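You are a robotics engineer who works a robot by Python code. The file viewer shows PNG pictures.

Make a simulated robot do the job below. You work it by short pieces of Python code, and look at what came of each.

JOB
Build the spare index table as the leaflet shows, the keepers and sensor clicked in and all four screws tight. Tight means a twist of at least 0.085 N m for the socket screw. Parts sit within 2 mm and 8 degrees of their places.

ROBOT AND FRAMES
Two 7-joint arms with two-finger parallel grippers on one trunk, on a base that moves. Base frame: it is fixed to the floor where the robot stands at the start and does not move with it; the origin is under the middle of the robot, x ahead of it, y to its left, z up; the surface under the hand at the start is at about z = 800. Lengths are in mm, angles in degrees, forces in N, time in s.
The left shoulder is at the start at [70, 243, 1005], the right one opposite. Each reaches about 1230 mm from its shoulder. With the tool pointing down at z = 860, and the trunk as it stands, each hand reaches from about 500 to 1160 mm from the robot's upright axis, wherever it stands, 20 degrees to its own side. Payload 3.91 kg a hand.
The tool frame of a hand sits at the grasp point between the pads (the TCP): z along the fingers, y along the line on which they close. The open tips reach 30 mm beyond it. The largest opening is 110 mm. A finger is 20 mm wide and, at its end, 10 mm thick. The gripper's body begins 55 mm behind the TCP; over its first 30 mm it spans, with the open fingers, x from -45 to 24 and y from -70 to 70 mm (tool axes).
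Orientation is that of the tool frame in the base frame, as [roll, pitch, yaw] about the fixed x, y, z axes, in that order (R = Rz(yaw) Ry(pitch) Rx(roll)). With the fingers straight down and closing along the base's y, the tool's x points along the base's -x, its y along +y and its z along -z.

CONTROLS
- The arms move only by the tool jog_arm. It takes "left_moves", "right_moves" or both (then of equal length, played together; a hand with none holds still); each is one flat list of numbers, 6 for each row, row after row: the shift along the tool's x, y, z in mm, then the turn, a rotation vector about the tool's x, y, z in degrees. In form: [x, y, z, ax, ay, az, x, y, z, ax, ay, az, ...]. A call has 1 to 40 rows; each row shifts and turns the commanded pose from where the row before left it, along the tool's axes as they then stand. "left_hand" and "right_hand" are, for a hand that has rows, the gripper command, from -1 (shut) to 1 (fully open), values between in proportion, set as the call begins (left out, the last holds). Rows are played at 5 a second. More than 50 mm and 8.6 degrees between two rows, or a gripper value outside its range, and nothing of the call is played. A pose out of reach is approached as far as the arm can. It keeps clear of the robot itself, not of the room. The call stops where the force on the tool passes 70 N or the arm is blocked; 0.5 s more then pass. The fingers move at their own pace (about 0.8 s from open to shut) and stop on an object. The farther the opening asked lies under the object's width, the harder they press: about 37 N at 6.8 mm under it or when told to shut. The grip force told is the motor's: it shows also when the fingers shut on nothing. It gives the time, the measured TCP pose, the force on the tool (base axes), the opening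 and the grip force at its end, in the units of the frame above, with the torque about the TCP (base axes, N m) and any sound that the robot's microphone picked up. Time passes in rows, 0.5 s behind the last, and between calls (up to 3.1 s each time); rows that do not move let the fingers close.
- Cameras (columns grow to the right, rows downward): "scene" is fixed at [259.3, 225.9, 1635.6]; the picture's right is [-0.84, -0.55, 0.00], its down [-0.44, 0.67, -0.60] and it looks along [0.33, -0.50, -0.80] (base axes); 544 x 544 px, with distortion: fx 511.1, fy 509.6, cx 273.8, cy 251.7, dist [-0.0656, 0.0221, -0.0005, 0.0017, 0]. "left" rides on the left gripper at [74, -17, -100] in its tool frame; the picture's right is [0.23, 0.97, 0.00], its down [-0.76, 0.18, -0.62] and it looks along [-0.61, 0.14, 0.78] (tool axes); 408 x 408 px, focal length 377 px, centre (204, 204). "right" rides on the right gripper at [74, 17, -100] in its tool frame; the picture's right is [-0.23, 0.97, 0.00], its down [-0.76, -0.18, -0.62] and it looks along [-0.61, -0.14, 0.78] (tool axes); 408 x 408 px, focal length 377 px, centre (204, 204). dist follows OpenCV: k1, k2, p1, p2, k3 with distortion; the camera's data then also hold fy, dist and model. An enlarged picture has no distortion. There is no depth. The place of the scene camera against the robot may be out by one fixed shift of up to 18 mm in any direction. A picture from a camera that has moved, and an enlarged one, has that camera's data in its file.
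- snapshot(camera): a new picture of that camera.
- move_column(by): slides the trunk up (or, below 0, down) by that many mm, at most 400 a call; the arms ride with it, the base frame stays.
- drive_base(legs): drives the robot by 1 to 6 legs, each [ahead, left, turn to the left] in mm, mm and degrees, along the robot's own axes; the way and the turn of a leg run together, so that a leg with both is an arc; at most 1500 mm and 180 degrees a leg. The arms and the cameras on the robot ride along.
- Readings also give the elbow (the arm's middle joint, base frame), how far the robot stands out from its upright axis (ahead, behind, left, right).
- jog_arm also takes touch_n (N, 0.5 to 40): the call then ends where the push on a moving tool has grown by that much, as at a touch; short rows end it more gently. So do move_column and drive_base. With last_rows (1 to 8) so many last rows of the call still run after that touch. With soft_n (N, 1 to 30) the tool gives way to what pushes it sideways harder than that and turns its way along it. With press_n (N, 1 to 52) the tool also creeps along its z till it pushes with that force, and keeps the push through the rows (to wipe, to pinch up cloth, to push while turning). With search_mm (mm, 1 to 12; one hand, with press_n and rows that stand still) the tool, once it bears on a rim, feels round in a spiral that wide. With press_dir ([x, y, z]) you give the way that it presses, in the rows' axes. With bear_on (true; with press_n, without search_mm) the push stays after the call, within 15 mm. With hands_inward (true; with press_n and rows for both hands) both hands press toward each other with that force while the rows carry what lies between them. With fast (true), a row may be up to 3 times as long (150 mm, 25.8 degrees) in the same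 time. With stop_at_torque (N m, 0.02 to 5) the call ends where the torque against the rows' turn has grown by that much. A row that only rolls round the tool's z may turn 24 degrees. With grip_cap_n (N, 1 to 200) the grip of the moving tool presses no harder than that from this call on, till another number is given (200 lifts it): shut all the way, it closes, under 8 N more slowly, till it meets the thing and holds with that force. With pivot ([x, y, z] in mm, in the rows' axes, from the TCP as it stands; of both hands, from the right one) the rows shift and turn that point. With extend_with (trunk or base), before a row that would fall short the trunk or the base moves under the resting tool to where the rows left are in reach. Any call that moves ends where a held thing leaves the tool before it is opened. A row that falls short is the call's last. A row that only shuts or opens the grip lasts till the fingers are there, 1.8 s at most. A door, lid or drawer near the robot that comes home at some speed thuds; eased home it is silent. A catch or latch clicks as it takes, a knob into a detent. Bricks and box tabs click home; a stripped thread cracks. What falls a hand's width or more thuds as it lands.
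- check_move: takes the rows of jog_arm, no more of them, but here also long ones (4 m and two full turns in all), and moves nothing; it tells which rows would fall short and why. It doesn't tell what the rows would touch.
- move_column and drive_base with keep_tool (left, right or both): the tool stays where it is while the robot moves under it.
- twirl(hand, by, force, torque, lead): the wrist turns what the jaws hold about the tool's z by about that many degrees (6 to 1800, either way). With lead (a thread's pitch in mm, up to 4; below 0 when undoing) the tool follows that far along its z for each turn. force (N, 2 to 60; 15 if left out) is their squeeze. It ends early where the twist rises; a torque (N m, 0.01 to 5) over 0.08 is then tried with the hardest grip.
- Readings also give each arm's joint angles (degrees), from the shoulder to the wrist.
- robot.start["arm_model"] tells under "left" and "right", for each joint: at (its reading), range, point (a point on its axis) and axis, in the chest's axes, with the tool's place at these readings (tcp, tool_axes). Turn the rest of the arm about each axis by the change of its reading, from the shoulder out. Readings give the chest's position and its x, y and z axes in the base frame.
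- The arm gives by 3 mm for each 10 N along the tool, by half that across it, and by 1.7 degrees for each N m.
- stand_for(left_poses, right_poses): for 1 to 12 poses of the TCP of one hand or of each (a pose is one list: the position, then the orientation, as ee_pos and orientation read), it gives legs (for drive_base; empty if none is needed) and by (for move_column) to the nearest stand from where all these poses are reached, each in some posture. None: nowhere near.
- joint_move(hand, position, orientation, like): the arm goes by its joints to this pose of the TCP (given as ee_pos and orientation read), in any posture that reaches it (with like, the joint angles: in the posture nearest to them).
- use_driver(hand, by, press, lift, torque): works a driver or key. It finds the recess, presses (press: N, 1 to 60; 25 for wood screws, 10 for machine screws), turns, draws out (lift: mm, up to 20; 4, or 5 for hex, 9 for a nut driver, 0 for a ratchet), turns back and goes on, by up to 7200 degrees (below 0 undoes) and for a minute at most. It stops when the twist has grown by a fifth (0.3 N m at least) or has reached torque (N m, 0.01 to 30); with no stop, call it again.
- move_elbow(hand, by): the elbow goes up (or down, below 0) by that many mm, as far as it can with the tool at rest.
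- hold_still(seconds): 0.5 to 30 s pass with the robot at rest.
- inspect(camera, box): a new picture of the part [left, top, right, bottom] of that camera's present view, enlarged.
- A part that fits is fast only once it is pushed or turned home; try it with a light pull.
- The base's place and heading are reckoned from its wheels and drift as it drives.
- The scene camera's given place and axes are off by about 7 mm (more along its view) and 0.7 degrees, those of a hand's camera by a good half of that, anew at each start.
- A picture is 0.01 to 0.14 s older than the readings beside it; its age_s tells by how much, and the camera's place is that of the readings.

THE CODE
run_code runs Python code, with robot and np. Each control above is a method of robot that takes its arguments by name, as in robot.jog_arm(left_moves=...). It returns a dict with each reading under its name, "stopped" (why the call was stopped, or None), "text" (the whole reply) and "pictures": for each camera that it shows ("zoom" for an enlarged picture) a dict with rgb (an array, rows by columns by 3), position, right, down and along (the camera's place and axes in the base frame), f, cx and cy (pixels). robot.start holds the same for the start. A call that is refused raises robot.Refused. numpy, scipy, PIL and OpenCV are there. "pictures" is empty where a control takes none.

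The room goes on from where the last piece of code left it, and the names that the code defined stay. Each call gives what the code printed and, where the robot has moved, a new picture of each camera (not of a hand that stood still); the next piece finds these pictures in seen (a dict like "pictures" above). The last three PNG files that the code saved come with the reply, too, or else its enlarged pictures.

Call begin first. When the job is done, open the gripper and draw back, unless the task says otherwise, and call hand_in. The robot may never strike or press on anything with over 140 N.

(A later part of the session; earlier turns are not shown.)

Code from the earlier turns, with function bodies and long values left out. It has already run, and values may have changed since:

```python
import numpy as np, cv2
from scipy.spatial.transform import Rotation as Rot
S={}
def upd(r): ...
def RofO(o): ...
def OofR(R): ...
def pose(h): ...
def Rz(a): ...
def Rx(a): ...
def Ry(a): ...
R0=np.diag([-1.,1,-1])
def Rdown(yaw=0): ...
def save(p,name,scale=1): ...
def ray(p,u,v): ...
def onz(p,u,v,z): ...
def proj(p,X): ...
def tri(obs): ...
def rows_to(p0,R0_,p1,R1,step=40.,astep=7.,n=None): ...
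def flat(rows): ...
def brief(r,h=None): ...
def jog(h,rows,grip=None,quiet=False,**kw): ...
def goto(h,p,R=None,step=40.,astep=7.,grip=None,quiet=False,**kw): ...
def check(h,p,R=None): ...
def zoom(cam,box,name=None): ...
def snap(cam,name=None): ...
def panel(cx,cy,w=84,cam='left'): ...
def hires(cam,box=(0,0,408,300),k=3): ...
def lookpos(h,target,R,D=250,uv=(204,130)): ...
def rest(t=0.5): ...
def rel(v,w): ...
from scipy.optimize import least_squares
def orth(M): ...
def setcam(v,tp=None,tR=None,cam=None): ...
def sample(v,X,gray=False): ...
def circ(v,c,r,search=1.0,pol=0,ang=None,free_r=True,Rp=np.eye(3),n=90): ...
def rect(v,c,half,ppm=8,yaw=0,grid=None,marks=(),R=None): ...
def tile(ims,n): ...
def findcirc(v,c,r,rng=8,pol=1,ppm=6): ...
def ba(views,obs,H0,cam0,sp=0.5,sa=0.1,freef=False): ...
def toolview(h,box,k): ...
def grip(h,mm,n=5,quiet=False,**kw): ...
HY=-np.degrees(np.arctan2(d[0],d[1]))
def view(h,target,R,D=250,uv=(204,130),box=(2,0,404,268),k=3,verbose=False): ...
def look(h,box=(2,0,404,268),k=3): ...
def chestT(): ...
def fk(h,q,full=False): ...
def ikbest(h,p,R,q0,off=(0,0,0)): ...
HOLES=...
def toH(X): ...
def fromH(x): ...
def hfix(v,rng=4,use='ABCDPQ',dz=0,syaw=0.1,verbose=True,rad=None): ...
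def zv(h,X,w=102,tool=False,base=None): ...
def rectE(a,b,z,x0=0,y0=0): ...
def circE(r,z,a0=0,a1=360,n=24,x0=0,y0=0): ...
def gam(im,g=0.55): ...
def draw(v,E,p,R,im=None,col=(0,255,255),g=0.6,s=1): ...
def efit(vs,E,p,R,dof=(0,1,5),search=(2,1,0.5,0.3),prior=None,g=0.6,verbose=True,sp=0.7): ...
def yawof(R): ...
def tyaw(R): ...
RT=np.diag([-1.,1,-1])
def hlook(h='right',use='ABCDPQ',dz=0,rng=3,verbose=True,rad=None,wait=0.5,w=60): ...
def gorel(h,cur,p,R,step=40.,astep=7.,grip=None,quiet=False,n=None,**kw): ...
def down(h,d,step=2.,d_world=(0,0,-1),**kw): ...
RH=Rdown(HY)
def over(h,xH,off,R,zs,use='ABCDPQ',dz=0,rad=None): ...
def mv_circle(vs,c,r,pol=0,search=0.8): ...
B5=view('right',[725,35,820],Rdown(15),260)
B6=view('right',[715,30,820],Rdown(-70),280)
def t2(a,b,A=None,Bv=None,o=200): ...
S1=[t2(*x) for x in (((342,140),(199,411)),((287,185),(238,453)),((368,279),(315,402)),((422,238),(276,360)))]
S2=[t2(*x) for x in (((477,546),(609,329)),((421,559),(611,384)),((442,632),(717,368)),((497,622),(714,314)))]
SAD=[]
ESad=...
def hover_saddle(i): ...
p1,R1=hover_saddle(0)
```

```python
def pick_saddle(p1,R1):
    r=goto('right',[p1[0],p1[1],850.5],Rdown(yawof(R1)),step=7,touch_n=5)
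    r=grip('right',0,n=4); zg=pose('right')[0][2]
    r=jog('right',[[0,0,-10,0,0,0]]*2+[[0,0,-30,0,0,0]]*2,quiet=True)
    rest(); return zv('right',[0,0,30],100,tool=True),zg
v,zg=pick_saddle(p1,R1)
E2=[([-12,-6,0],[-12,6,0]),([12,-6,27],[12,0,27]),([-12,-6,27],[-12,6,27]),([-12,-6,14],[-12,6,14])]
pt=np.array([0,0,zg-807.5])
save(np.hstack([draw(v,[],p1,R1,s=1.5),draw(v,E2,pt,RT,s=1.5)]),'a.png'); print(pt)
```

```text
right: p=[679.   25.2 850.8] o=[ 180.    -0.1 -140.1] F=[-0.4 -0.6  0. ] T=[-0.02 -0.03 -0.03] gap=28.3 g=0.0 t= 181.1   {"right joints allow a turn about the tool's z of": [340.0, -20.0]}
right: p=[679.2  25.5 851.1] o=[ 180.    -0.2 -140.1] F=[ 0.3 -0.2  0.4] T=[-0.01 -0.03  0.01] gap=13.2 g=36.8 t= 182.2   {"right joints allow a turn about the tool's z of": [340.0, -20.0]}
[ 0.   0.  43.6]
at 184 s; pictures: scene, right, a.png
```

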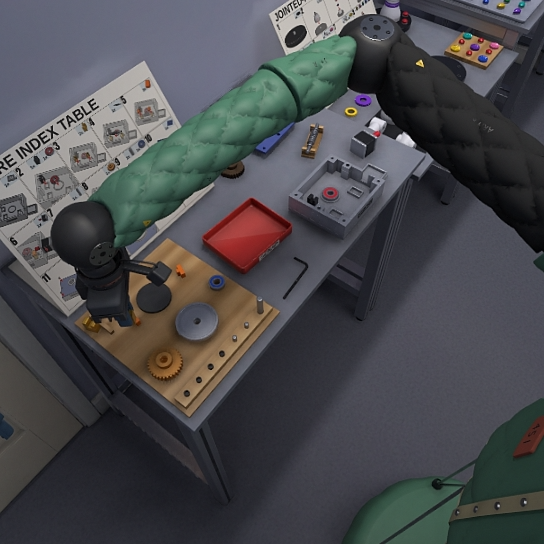

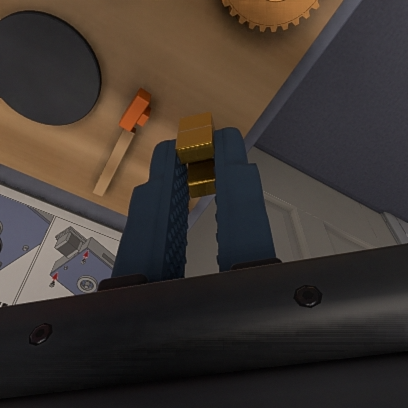

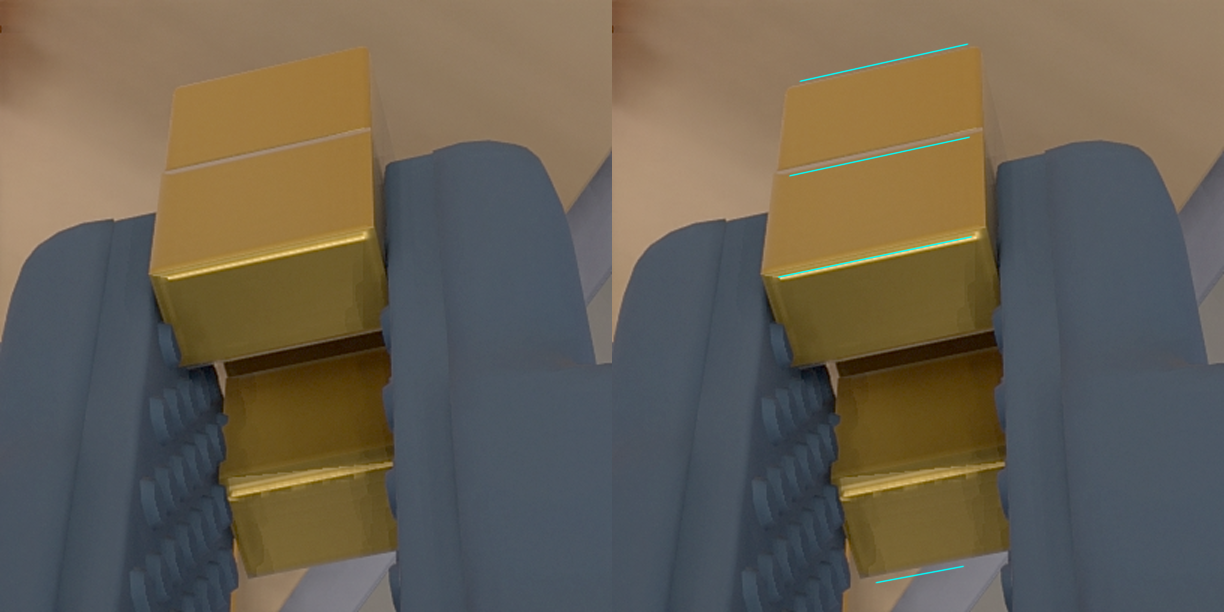

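```python
def to_pocket(xy,off):
    goto('right',[650,-200,960],Rdown(10),quiet=True)
    c=over('right',xy,off,RH,(50,5,-24))
    v=zv('right',fromH([xy[0],xy[1],-26]),110,base=c)
    im=draw(v,rectE(30.6,20.6,7)+rectE(24.6,14.6,5.5),fromH([xy[0],xy[1],-36]),Rz(HY),s=1.3); draw(v,rectE(24,14,0),c[0]+c[1]@off,c[1],im,(255,255,0),s=1.3)
    save(np.hstack([draw(v,[],p1,R1,s=1.3),im]),'a.png'); return c
off=np.array([0.2,0,43.6])
c=to_pocket((-24,40),off)
```

```text
held point at [-26.58  41.27  48.54] tilt [ 0.03  0.11 -0.09] corr [-0.36 -0.3  -0.34]
held point at [-23.55  38.86   5.2 ] tilt [ 0.09  0.07 -0.01] corr [ 0.38  0.26 -0.67]
held point at [-24.93  39.99 -23.63] tilt [0.12 0.1  0.04] corr [ 0.39  0.15 -0.91]
at 194 s; pictures: scene, right, a.png
```

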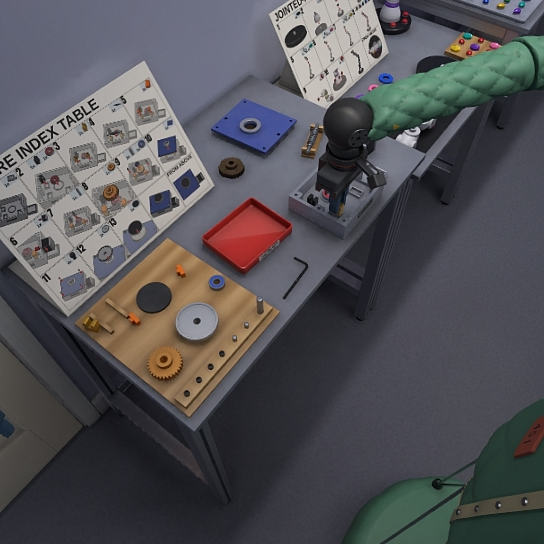

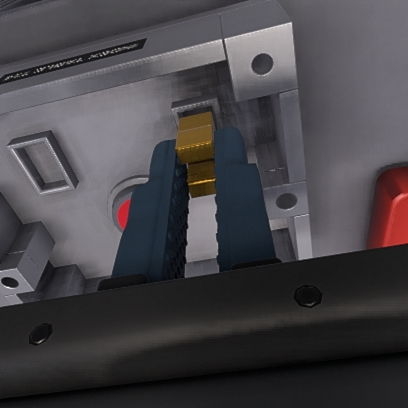

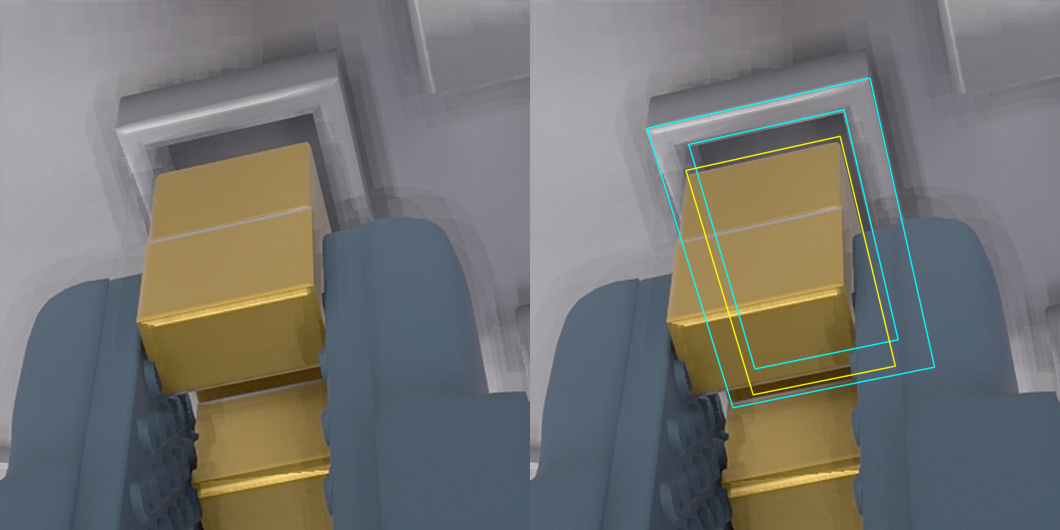

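```python
def insert(c,off,xy,depth,touch=6,k=1.0,step=0.7,h='right',**kw):
    e=fromH([xy[0],xy[1],0])-(c[0]+c[1]@np.array(off,float)); e[2]=0; R=c[1]
    n=int(np.ceil(depth/step)); rows=[list(R.T@(e*k))+[0,0,0]]+[list(R.T@np.array([0,0,-depth/n]))+[0,0,0]]*n
    r=jog(h,rows,touch_n=touch,quiet=True)
    c=hlook(h,verbose=False,**kw) or pose(h)
    print('stop' if r['stopped'] else 'NO STOP',r.get('heard'),'F',r[h+'_contact_force'],S[h+'_contact_force'],'T',S[h+'_ft_torque'],'held point',toH(c[0]+c[1]@np.array(off,float)))
    return c
c=insert(c,off,(-24,40),16,k=0.7)
v=zv('right',fromH([-24,40,-26]),110,base=c); save(gam(v['rgb'],0.7),'a.png')
```

```text
stop None F [0.4, 0.8, 0.8] [-0.2, 0.3, 1.4] T [-0.03, -0.04, 0.0] held point [-24.73  39.84 -35.67]
at 200 s; pictures: scene, right, a.png
```

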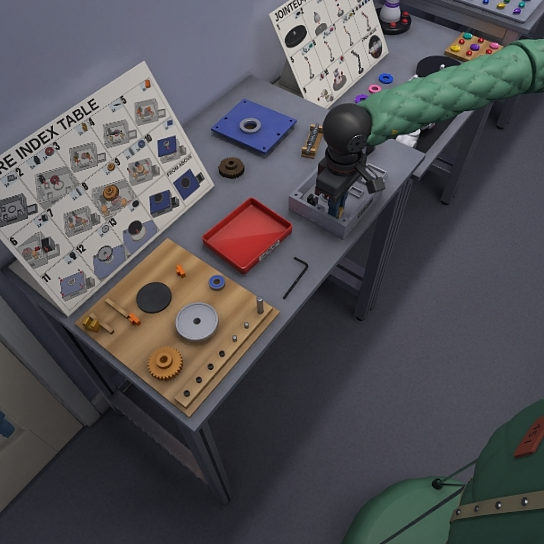

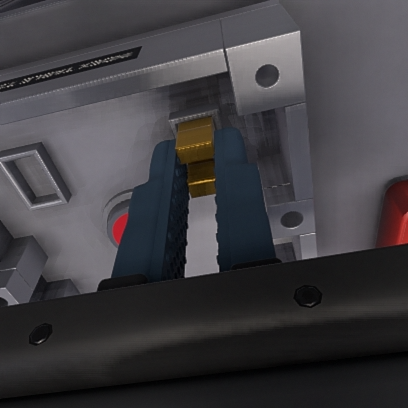

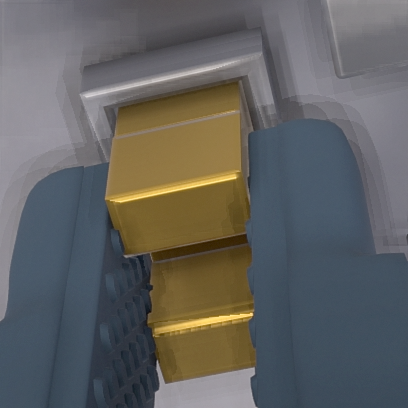

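```python
def seat_release(gap,force=10,h='right',up=(10,10,35,35,35)):
    r=down(h,4.5,step=0.5,touch_n=force,quiet=True); print('seat',r.get('heard'),r[h+'_contact_force'],toH(pose(h)[0]))
    f=r[h+'_contact_force'][2]
    if f>3: down(h,-(f-2)*0.3,step=1,quiet=True)
    grip(h,gap,n=4,quiet=True)
    Rc=pose(h)[1]; jog(h,[list(Rc.T@[0,0,u])+[0,0,0] for u in up],quiet=True)
seat_release(20)
goto('right',[680,-150,970],Rdown(5),quiet=True)
p1,R1=hover_saddle(1)
```

```text
seat None [0.7, 0.6, 1.1] [-23.39  40.63   8.08]
fit dx [ 0.97 -0.49  0.    0.    0.    1.99] inl 0.51 p [769.28  51.25 807.5 ] o [ 0.    0.   17.31]
at 211 s; pictures: scene, right, a.png
```

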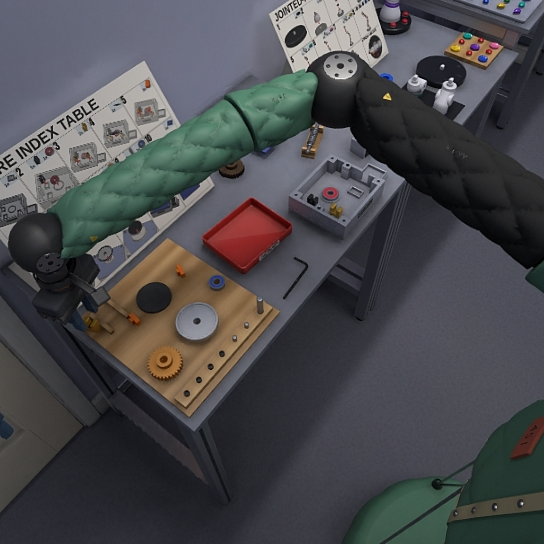

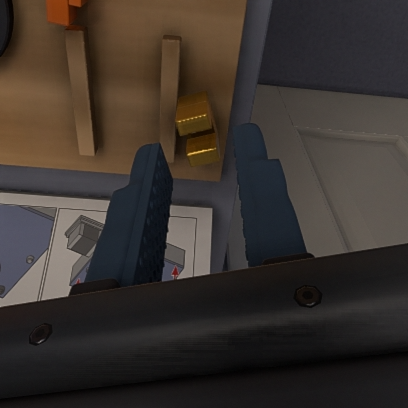

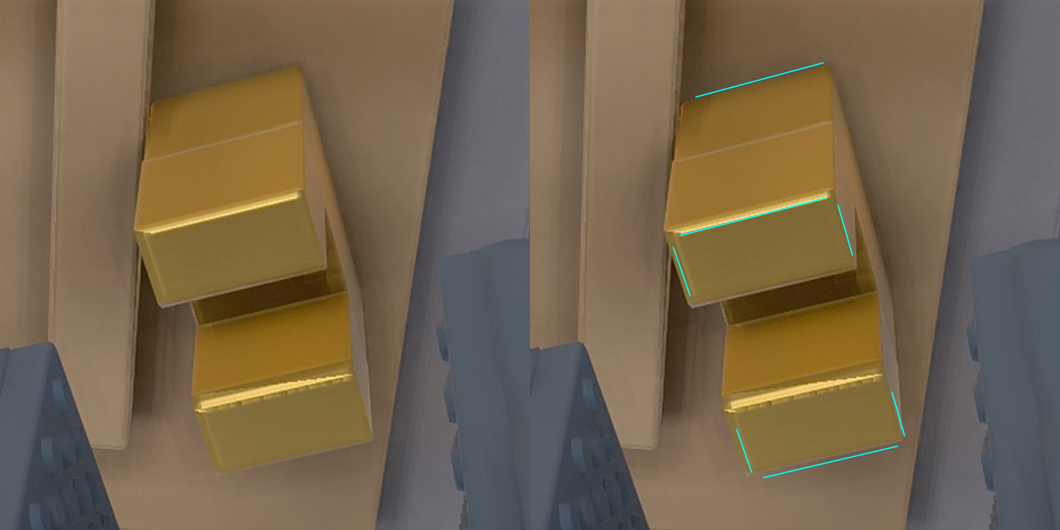

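```python
v,zg=pick_saddle(p1,R1)
pt=np.array([0,0,zg-807.5]); print(pt)
save(draw(v,E2,pt,RT,s=1.3),'b.png')
off=pt+[0,0,0]
c=to_pocket((-24,-40),off)
```

```text
right: p=[768.8  50.2 850.8] o=[-179.9    0.1 -163. ] F=[0.4 0.7 0. ] T=[-0.03  0.03  0.04] gap=28.4 g=0.0 t= 213.2   {"right joints allow a turn about the tool's z of": [320.0, -40.0]}
right: p=[769.   50.6 851.1] o=[-179.9    0.  -163. ] F=[0.9 0.  0.4] T=[-0.01 -0.03 -0.01] gap=13.0 g=37.0 t= 214.3   {"right joints allow a turn about the tool's z of": [320.0, -40.0]}
[ 0.   0.  43.6]
held point at [-23.17 -41.01  49.22] tilt [ 0.19 -0.21  0.11] corr [0.21 0.17 0.04]
no holes
held point at [-23.6  -39.2    4.58] tilt [-0.08  0.31  0.01] corr [0. 0. 0.]
held point at [-25.08 -39.42 -23.52] tilt [ 0.3  -0.02  0.11] corr [0.25 0.19 0.  ]
at 226 s; pictures: scene, right, b.png, a.png
```

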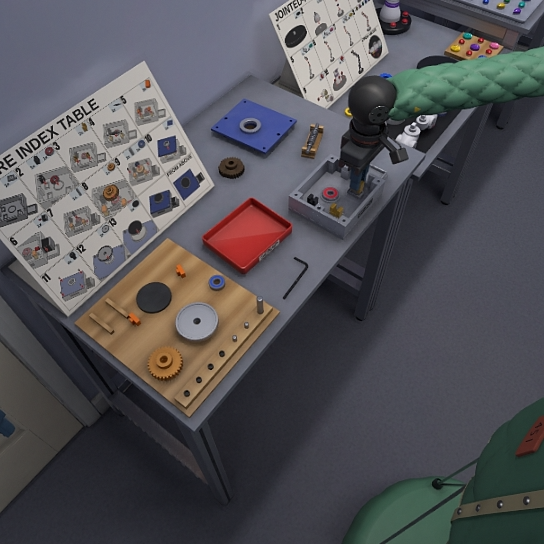

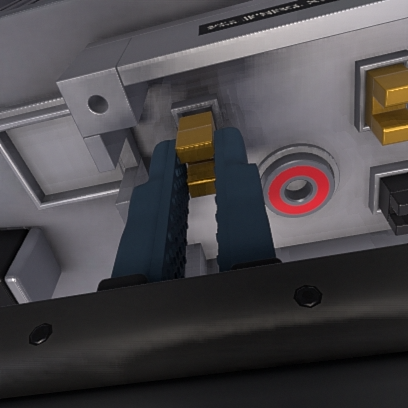

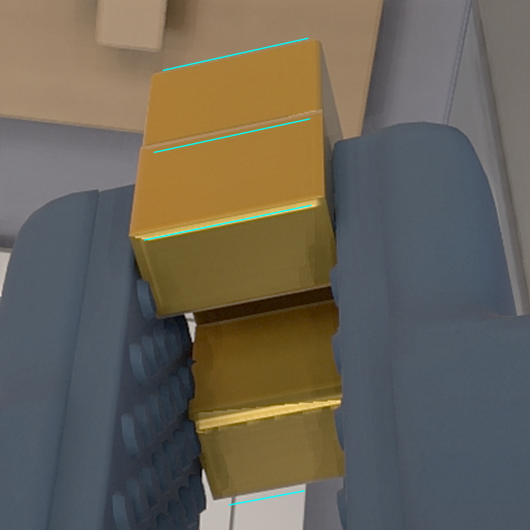

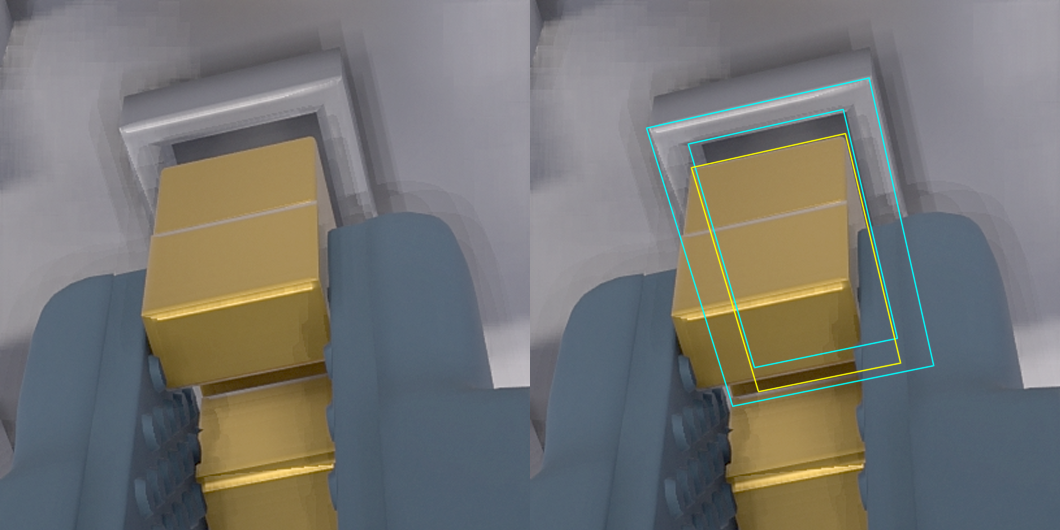

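```python
c=insert(c,off,(-24,-39.8),16,k=0.85)
if toH(c[0]+c[1]@off)[2]<-34.8:
    seat_release(20)
    goto('right',[620,-560,990],Rdown(-20),grip=1,quiet=True)
    W1=view('right',[690,-625,820],Rdown(-20),250); print(S['right_joint angles'],S['right_elbow']); save(W1,'a.png')
```

```text
stop None F [-0.5, 0.4, -0.2] [0.4, 0.0, 0.1] T [0.01, 0.0, 0.01] held point [-24.04 -39.53 -36.21]
seat None [-1.2, -1.2, 1.8] [-24.33 -39.69   7.18]
[107.0, 72.7, -104.8, 99.9, -84.9, 89.8, -133.4] [188.9, -797.6, 1124.7]
at 239 s; pictures: scene, right, a.png
```

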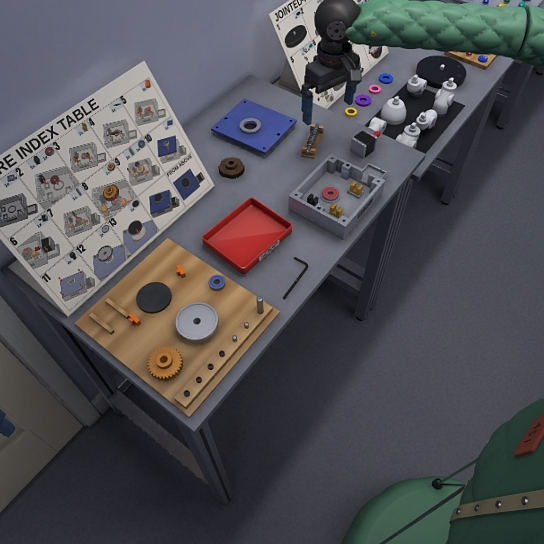

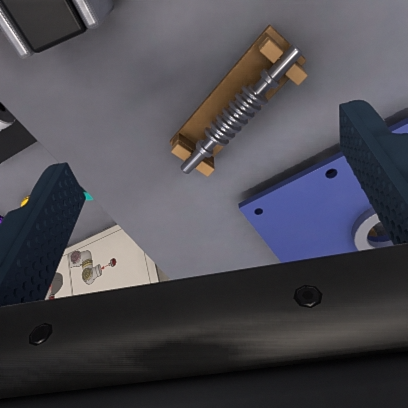

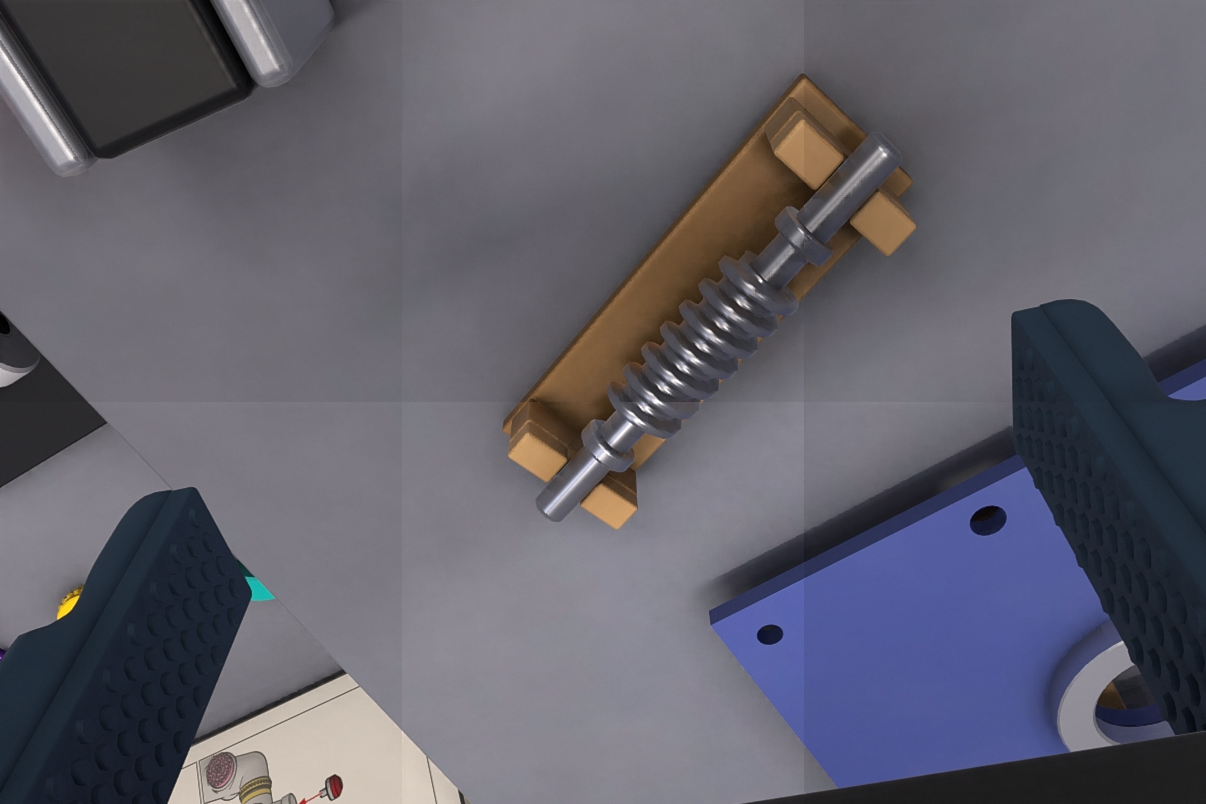

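```python
a=onz(W1,885,148,830); b=onz(W1,549,510,830); print(a,b,np.degrees(np.arctan2(*(b-a)[1::-1])))
wy=np.degrees(np.arctan2(*(b-a)[1::-1]))
W2=view('right',(a+b)/2,Rdown(wy-90)@Ry(0),230); print(S['right_joint angles'],S['right_elbow'],W2['tp']); save(W2['rgb'][100:650,150:1050],'a.png')
```

```text
[ 674.3  -553.24  830.  ] [ 704.25 -647.52  830.  ] -72.38260950587785
[107.3, 66.9, -107.4, 93.3, -83.8, 87.9, 7.7] [239.1, -778.6, 1136.2] [ 712.8 -598.   929.8]
at 244 s; pictures: scene, right, a.png
```

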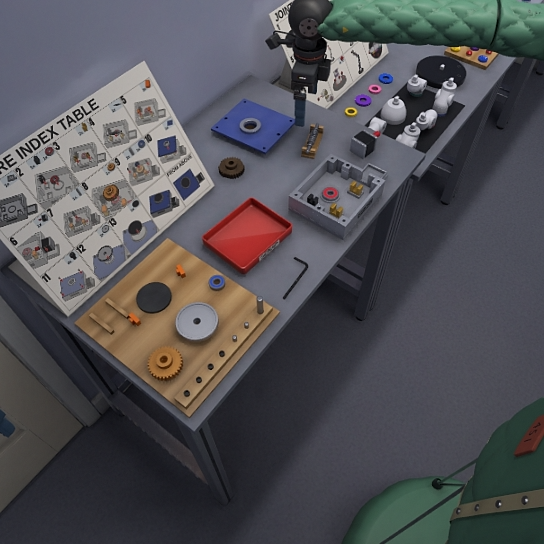

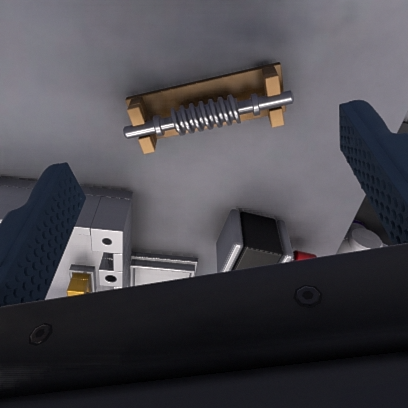

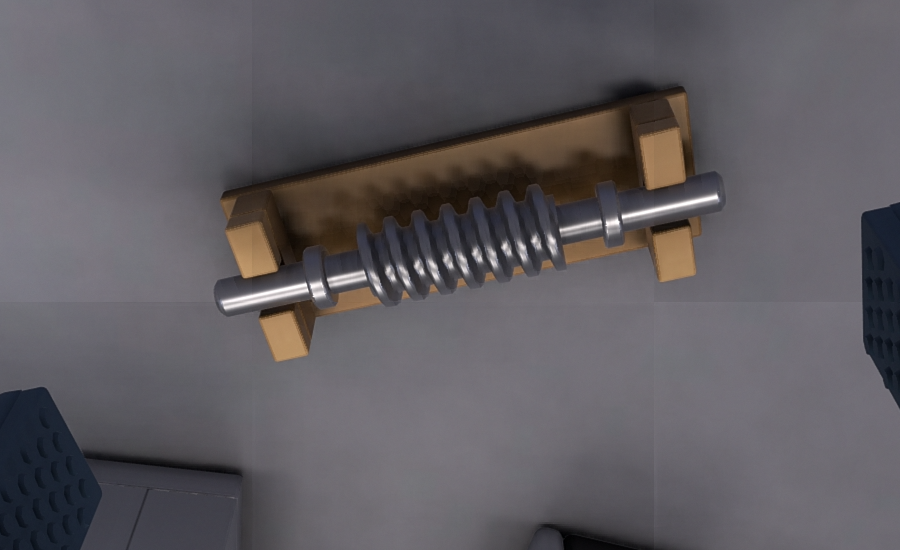

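```python
ea=tri([(W1,887,146),(W2,370,398)]); eb=tri([(W1,548,512),(W2,870,290)]); print(ea,eb)
WC=(ea[0]+eb[0])/2; d=eb[0]-ea[0]; wy=np.degrees(np.arctan2(d[1],d[0])); print(WC,wy,np.linalg.norm(d))
save(np.vstack([rect(vv,WC,(16,58),11,wy+90,grid=5) for vv in (W1,W2)]),'a.png')
```

```text
(array([ 677.95, -552.02,  820.13]), [0.3, 0.3]) (array([ 709.26, -651.65,  820.95]), [0.03, 0.03])
[ 693.61 -601.83  820.54] -72.55182272082004 104.44268346825717
at 244 s; pictures: a.png
```

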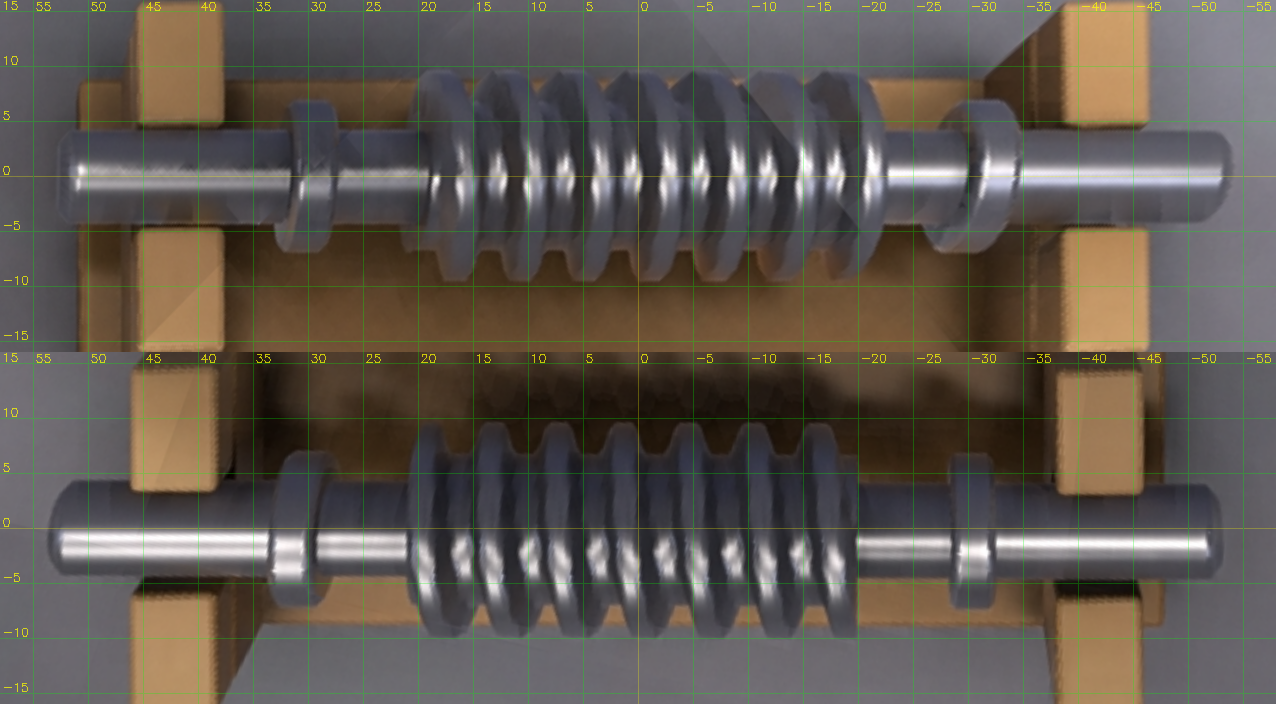

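```python
goto('right',[WC[0],WC[1],930],Rdown(wy),grip=34/55-1,quiet=True)
goto('right',[WC[0],WC[1],875],Rdown(wy),step=15,quiet=True)
W3=look('right',(136,0,272,268),3)
save(rect(W3,WC,(16,58),11,wy+90,grid=5),'a.png'); print(W3['tp'])
```

```text
[ 694.3 -602.1  875.5]
at 249 s; pictures: scene, right, a.png
```

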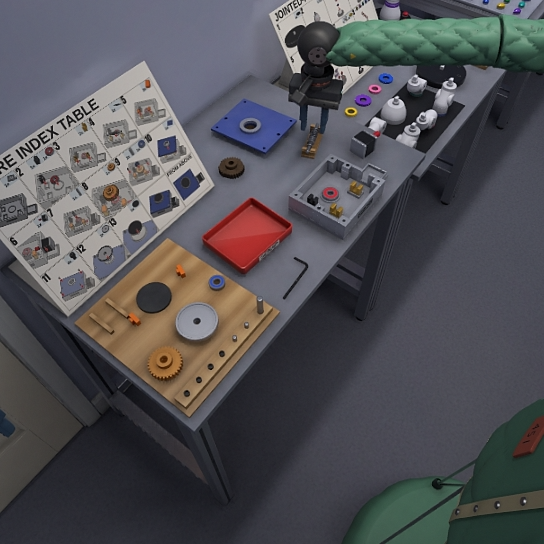

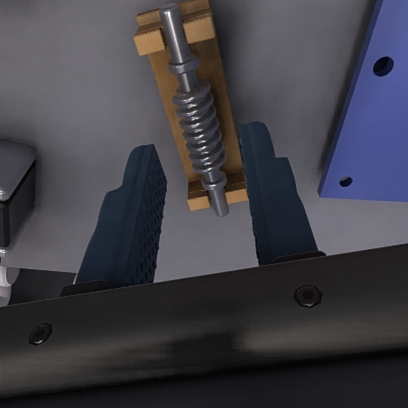

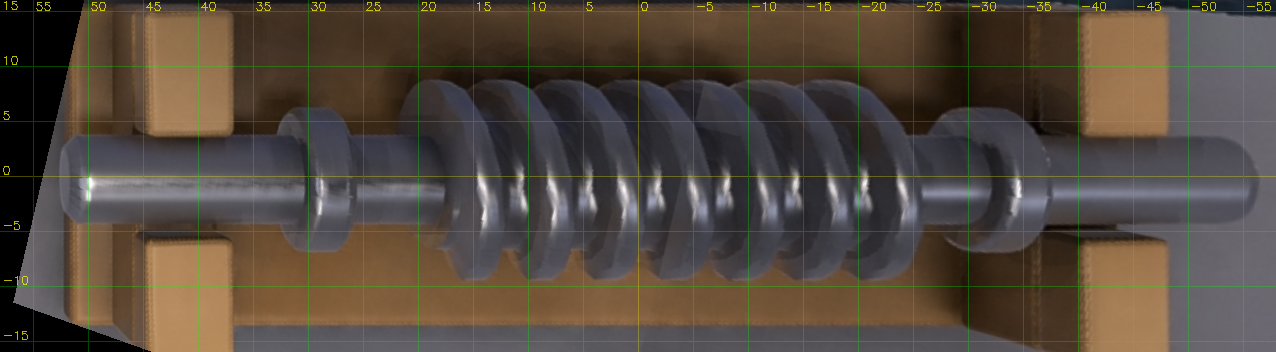

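```python
tgt=WC+Rz(wy+90)@[-0.3,-0.3,0]
r=goto('right',[tgt[0],tgt[1],845.5],Rdown(wy),step=7,touch_n=5)
r=grip('right',0,n=4); zg=pose('right')[0][2]
r=jog('right',[[0,0,-5,0,0,0]]*3+[[0,0,-25,0,0,0]]*3)
rest(); v=toolview('right',(136,0,272,268),3)
za=zg-820.5; print(za)
# worm frame: y along the axis (toward the camera side)
RW=RT@Rz(90)
def wormE():
    E=[]
    for yy in (32,28): E+=[([6.5*np.cos(a),yy,6.5*np.sin(a)],[6.5*np.cos(b),yy,6.5*np.sin(b)]) for a,b in zip(np.radians(np.arange(0,180,15)),np.radians(np.arange(15,195,15)))]
    for s in (1,-1): E+=[([4*s,34,0],[4*s,51,0]),([4*s,-36,0],[4*s,-51,0])]
    return E
print(RW)
save(rect(v,[0,0,za],(16,58),11,R=RW,grid=5),'a.png')
im=draw(v,wormE(),np.array([0,0,za]),RW); save(im[:400],'b.png',2)
```

```text
right: p=[ 692.  -602.   844.9] o=[179.9   0.  107.6] F=[ 0.  -0.4  0. ] T=[-0.02 -0.01 -0.03] gap=33.7 g=0.1 t= 250.7   {"right joints allow a turn about the tool's z of": [250.0, -90.0]}
right: p=[ 692.4 -601.7  844.9] o=[179.9  -0.1 107.6] F=[-0.2  0.8  0.1] T=[ 0.01 -0.01  0.  ] gap=16.6 g=36.6 t= 252.1   {"right joints allow a turn about the tool's z of": [250.0, -90.0]}
right: p=[ 693.1 -601.4  934.5] o=[179.9  -0.1 107.6] F=[ 0.2 -0.3 -0.4] T=[-0.01 -0.03 -0.01] gap=16.6 g=37.1 t= 253.9   {"right joints allow a turn about the tool's z of": [250.0, -90.0]}
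24.399999999999977
[[-0.  1.  0.]
 [ 1.  0.  0.]
 [ 0.  0. -1.]]
at 254 s; pictures: scene, right, a.png, b.png
```

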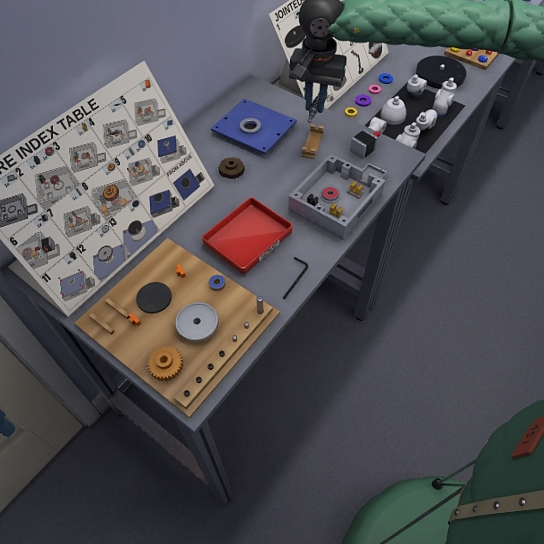

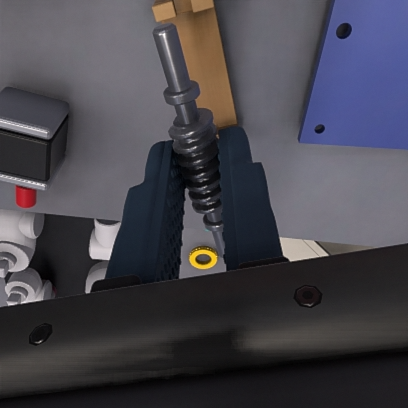

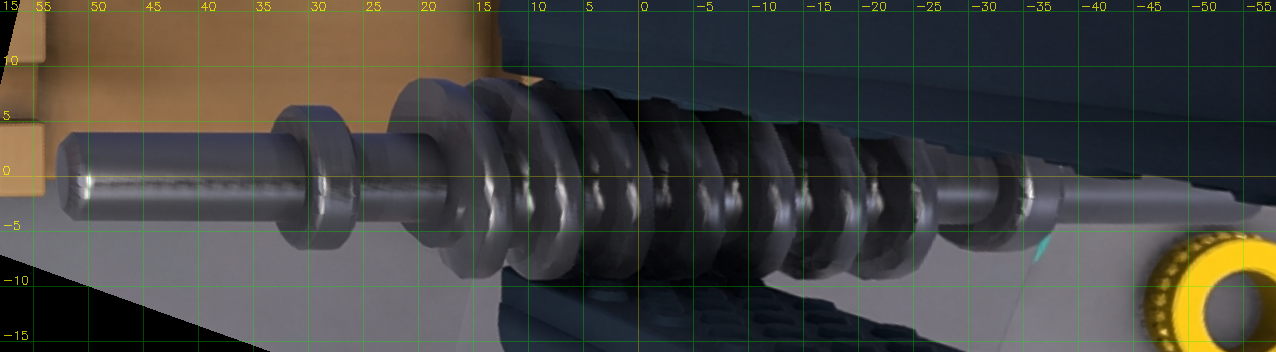

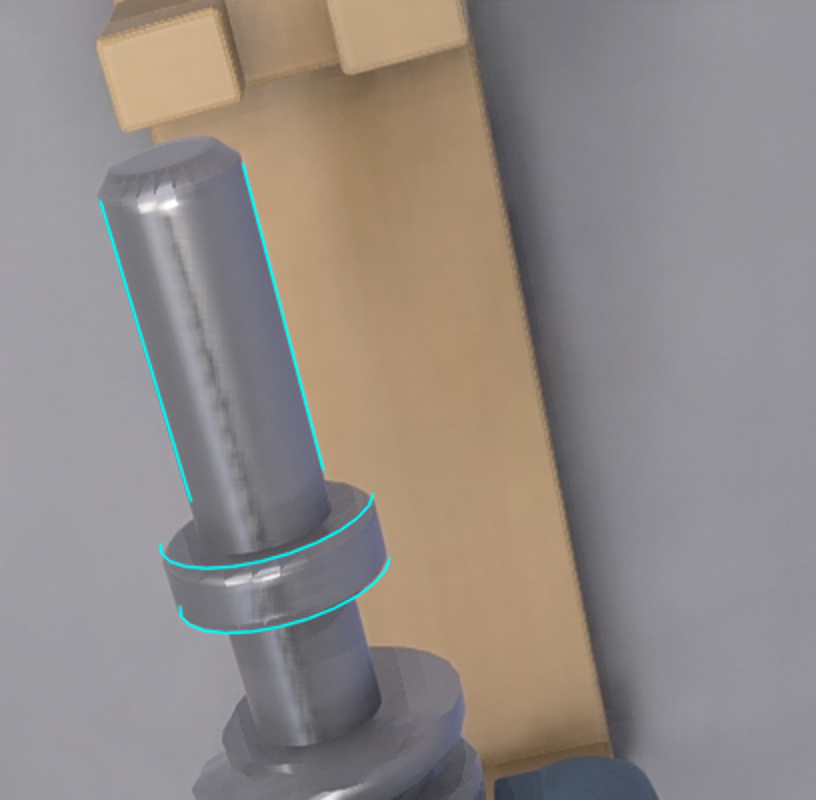

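```python
off=np.array([0,0,24.4]); RW90=Rdown(HY-90)
goto('right',[620,-530,960],RW90,quiet=True)
c=over('right',(-24,0),off,RW90,(60,25,-1))
v=zv('right',fromH([-24,38,-6]),110,base=c)
Etop=rectE(7.2,14,27,8.2)+rectE(7.2,14,27,-8.2)
im=draw(v,Etop,fromH([-24,40,-36]),Rz(HY),s=1.5); draw(v,wormE(),c[0]+c[1]@off,c[1]@RW,im,(255,255,0),s=1.5)
save(np.hstack([draw(v,[],p1,R1,s=1.5),im]),'a.png')
```

```text
held point at [-24.48   0.1   60.24] tilt [ 0.11 -0.01  0.08] corr [-0.64  0.78 -0.13]
held point at [-24.4    0.96  24.42] tilt [ 0.11 -0.01  0.09] corr [ 0.39  0.02 -0.36]
no holes
held point at [-25.4    1.07   0.08] tilt [ 0.1  -0.01  0.11] corr [0. 0. 0.]
at 262 s; pictures: scene, right, a.png
```

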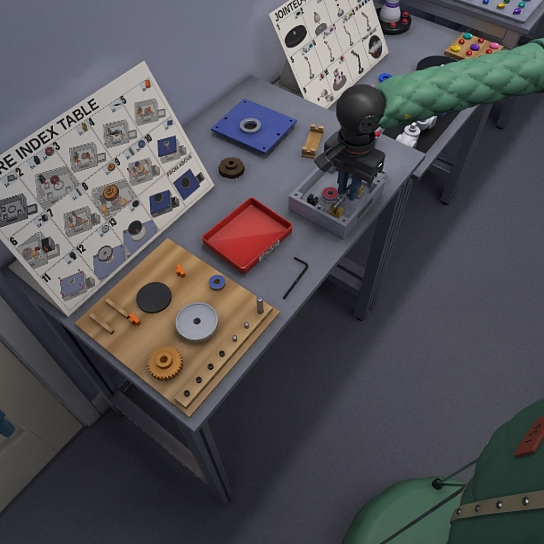

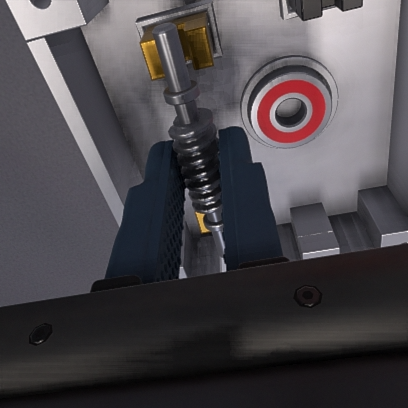

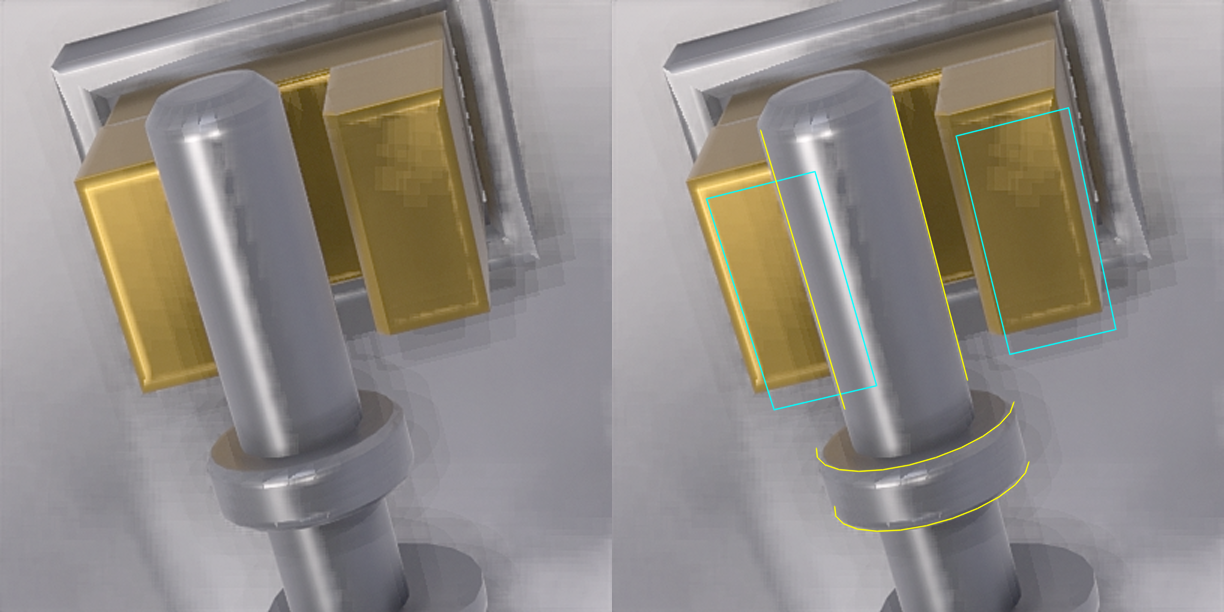

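```python
src13=r'''
HOLES['R']=([15.8,0,-26.1],15.0)
def hlook(h='right',use='ABCDPQR',dz=0,rng=3,verbose=True,rad=None,wait=0.5,w=60):
    """fix the tool pose from enlarged pictures of the visible landmarks"""
    if wait: rest(wait)
    tp,tR=pose(h); n=setcam(dict(f=377.1,cx=204,cy=204,cam=h),tp,tR); ob=[]
    for k in use:
        x,r0=HOLES[k]; r0=(rad or {}).get(k,r0); X=fromH(np.array(x)+[0,0,dz]); u,vv=proj(n,X)[0]
        if not(6<u<402 and 6<vv<298-u*0.14): continue
        v=zv(h,X,w if r0<6 else 110)
        if k=='R': v['rgb']=np.repeat((128-(v['rgb'][...,0].astype(int)-v['rgb'][...,1])).clip(0,255).astype(np.uint8)[...,None],3,2)
        c,s=findcirc(v,X,r0,rng)
        f=circ(v,c,r0,0.5,pol=1) if s>0.35 else None
        if f and f[2]>0.55 and abs(f[1]-r0)<0.35: ob.append((k,X,proj(n,f[0])[0]))
    if not ob: print('no holes'); return None
    def fn(e):
        w=dict(f=377.1,cx=204,cy=204,cam=h)
        setcam(w,tp+e[:3],Rot.from_rotvec(e[3:],degrees=True).as_matrix()@tR)
        return np.r_[np.ravel([(proj(w,X)[0]-uv)/(0.06 if k in 'ABCDPQ' else 0.4) for k,X,uv in ob]),e/[1.5,1.5,0.6,0.08,0.08,0.12]]
    s=least_squares(fn,np.zeros(6),loss='soft_l1',f_scale=3); e=s.x
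    p=tp+e[:3]; R=Rot.from_rotvec(e[3:],degrees=True).as_matrix()@tR
    if verbose: print('holes',''.join(o[0] for o in ob),'corr',e,'rms',round(float(np.sqrt(np.mean(s.fun[:-6]**2))),2),'tcpH',toH(p),'tilt',Rot.from_matrix(Rz(HY).T@R@R0.T).as_rotvec(degrees=True))
    return p,R
'''
open('lib.py','a').write(src13); exec(src13)
c=hlook(); print(toH(c[0]+c[1]@off))
gorel('right',c,fromH([-24,0.1,-5])-RW90@off,RW90,step=3,touch_n=4)
c=hlook(); print(toH(c[0]+c[1]@off))
v=zv('right',fromH([-24,38,-6]),110,base=c)
im=draw(v,Etop,fromH([-24,40,-36]),Rz(HY),s=1.3); draw(v,wormE(),c[0]+c[1]@off,c[1]@RW,im,(255,255,0),s=1.3)
save(im,'a.png')
```

```text
holes R corr [ 0.72 -0.84  0.08 -0.   -0.   -0.  ] rms 0.07 tcpH [-24.63   0.23  24.66] tilt [  0.08   0.07 -89.9 ]
[-24.63   0.27   0.26]
right: p=[ 529.9 -466.7  867.1] o=[-180.    -0.1   86.5] F=[-0.5 -0.4 -1.1] T=[-0.01 -0.01  0.02] gap=16.9 g=37.4 t= 263.1   {"right joints allow a turn about the tool's z of": [210.0, -130.0]}
holes R corr [ 0.2   0.93 -0.07  0.    0.    0.  ] rms 0.06 tcpH [-23.2   -0.51  19.8 ] tilt [  0.08   0.08 -89.89]
[-23.2   -0.46  -4.6 ]
at 264 s; pictures: scene, right, a.png
```

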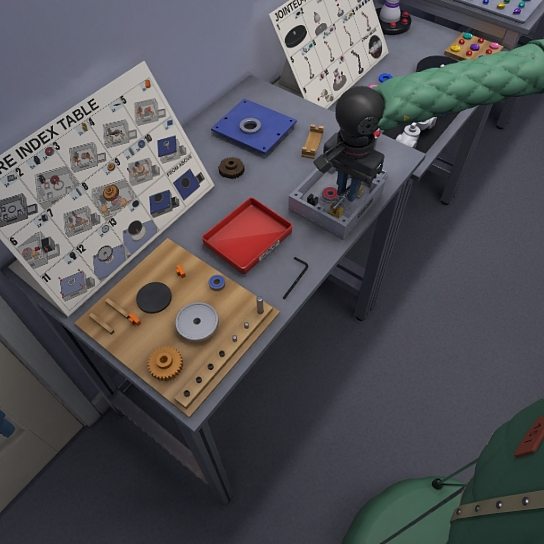

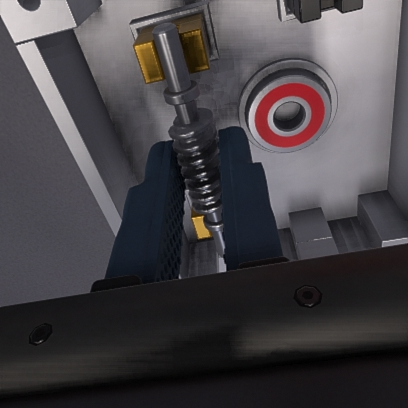

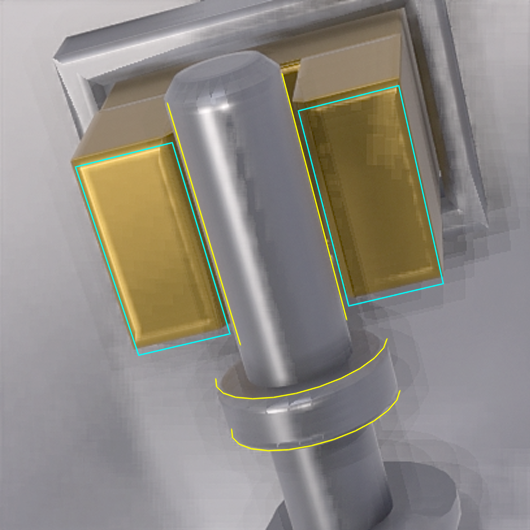

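```python
c=insert(c,off,(-24,0.1),18,touch=4,k=0.8)
v=zv('right',fromH([-24,38,-15]),110,base=c); save(gam(v['rgb'],0.7),'a.png',1.3)
```

```text
stop None F [0.9, 0.7, -0.9] [-0.4, -1.1, -0.4] T [-0.01, 0.01, 0.0] held point [-24.45   0.2  -19.14]
at 270 s; pictures: scene, right, a.png
```

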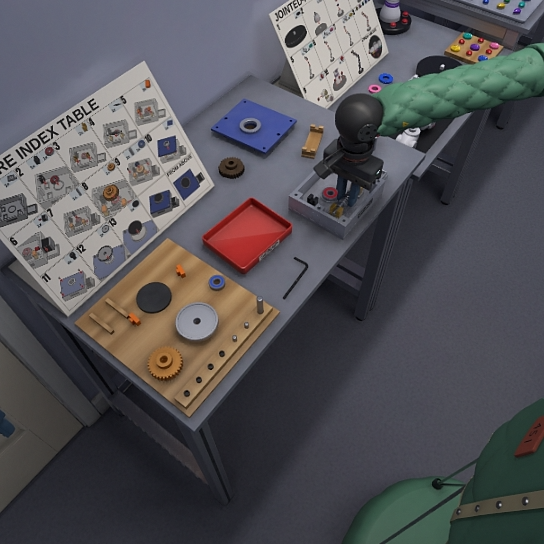

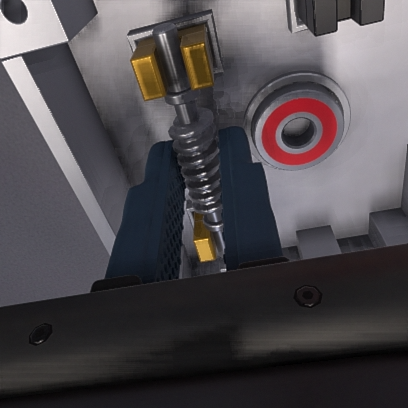

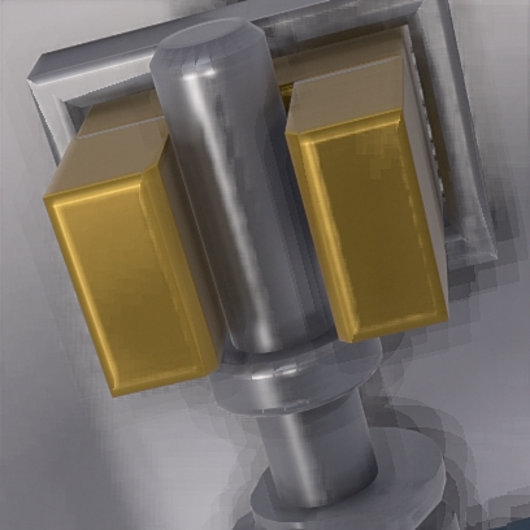

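```python
seat_release(23,force=6)
v=view('right',fromH([-10,0,-15]),Rdown(0),260); hfix(v); save(v['rgb'][:600,150:1150],'a.png')
goto('right',[640,-300,970],Rdown(-20),grip=0.2,quiet=True)
K1=view('right',[712,-137,815],Rdown(-24),200,box=(136,68,272,204),k=3)
K2=view('right',[712,-137,815],Rdown(-114),200,box=(136,68,272,204),k=3)
save(np.hstack([gam(K1['rgb'],.7),gam(K2['rgb'],.7)]),'b.png',1.5)
```

```text
seat None [0.0, 0.1, -1.0] [-24.82  -0.24   5.18]
holes ACPQ corr [-0.44 -1.02  0.64  0.03  0.01  0.05] rms 0.18 tcpH [-48.58   7.26 110.82]
at 287 s; pictures: scene, right, a.png, b.png
```

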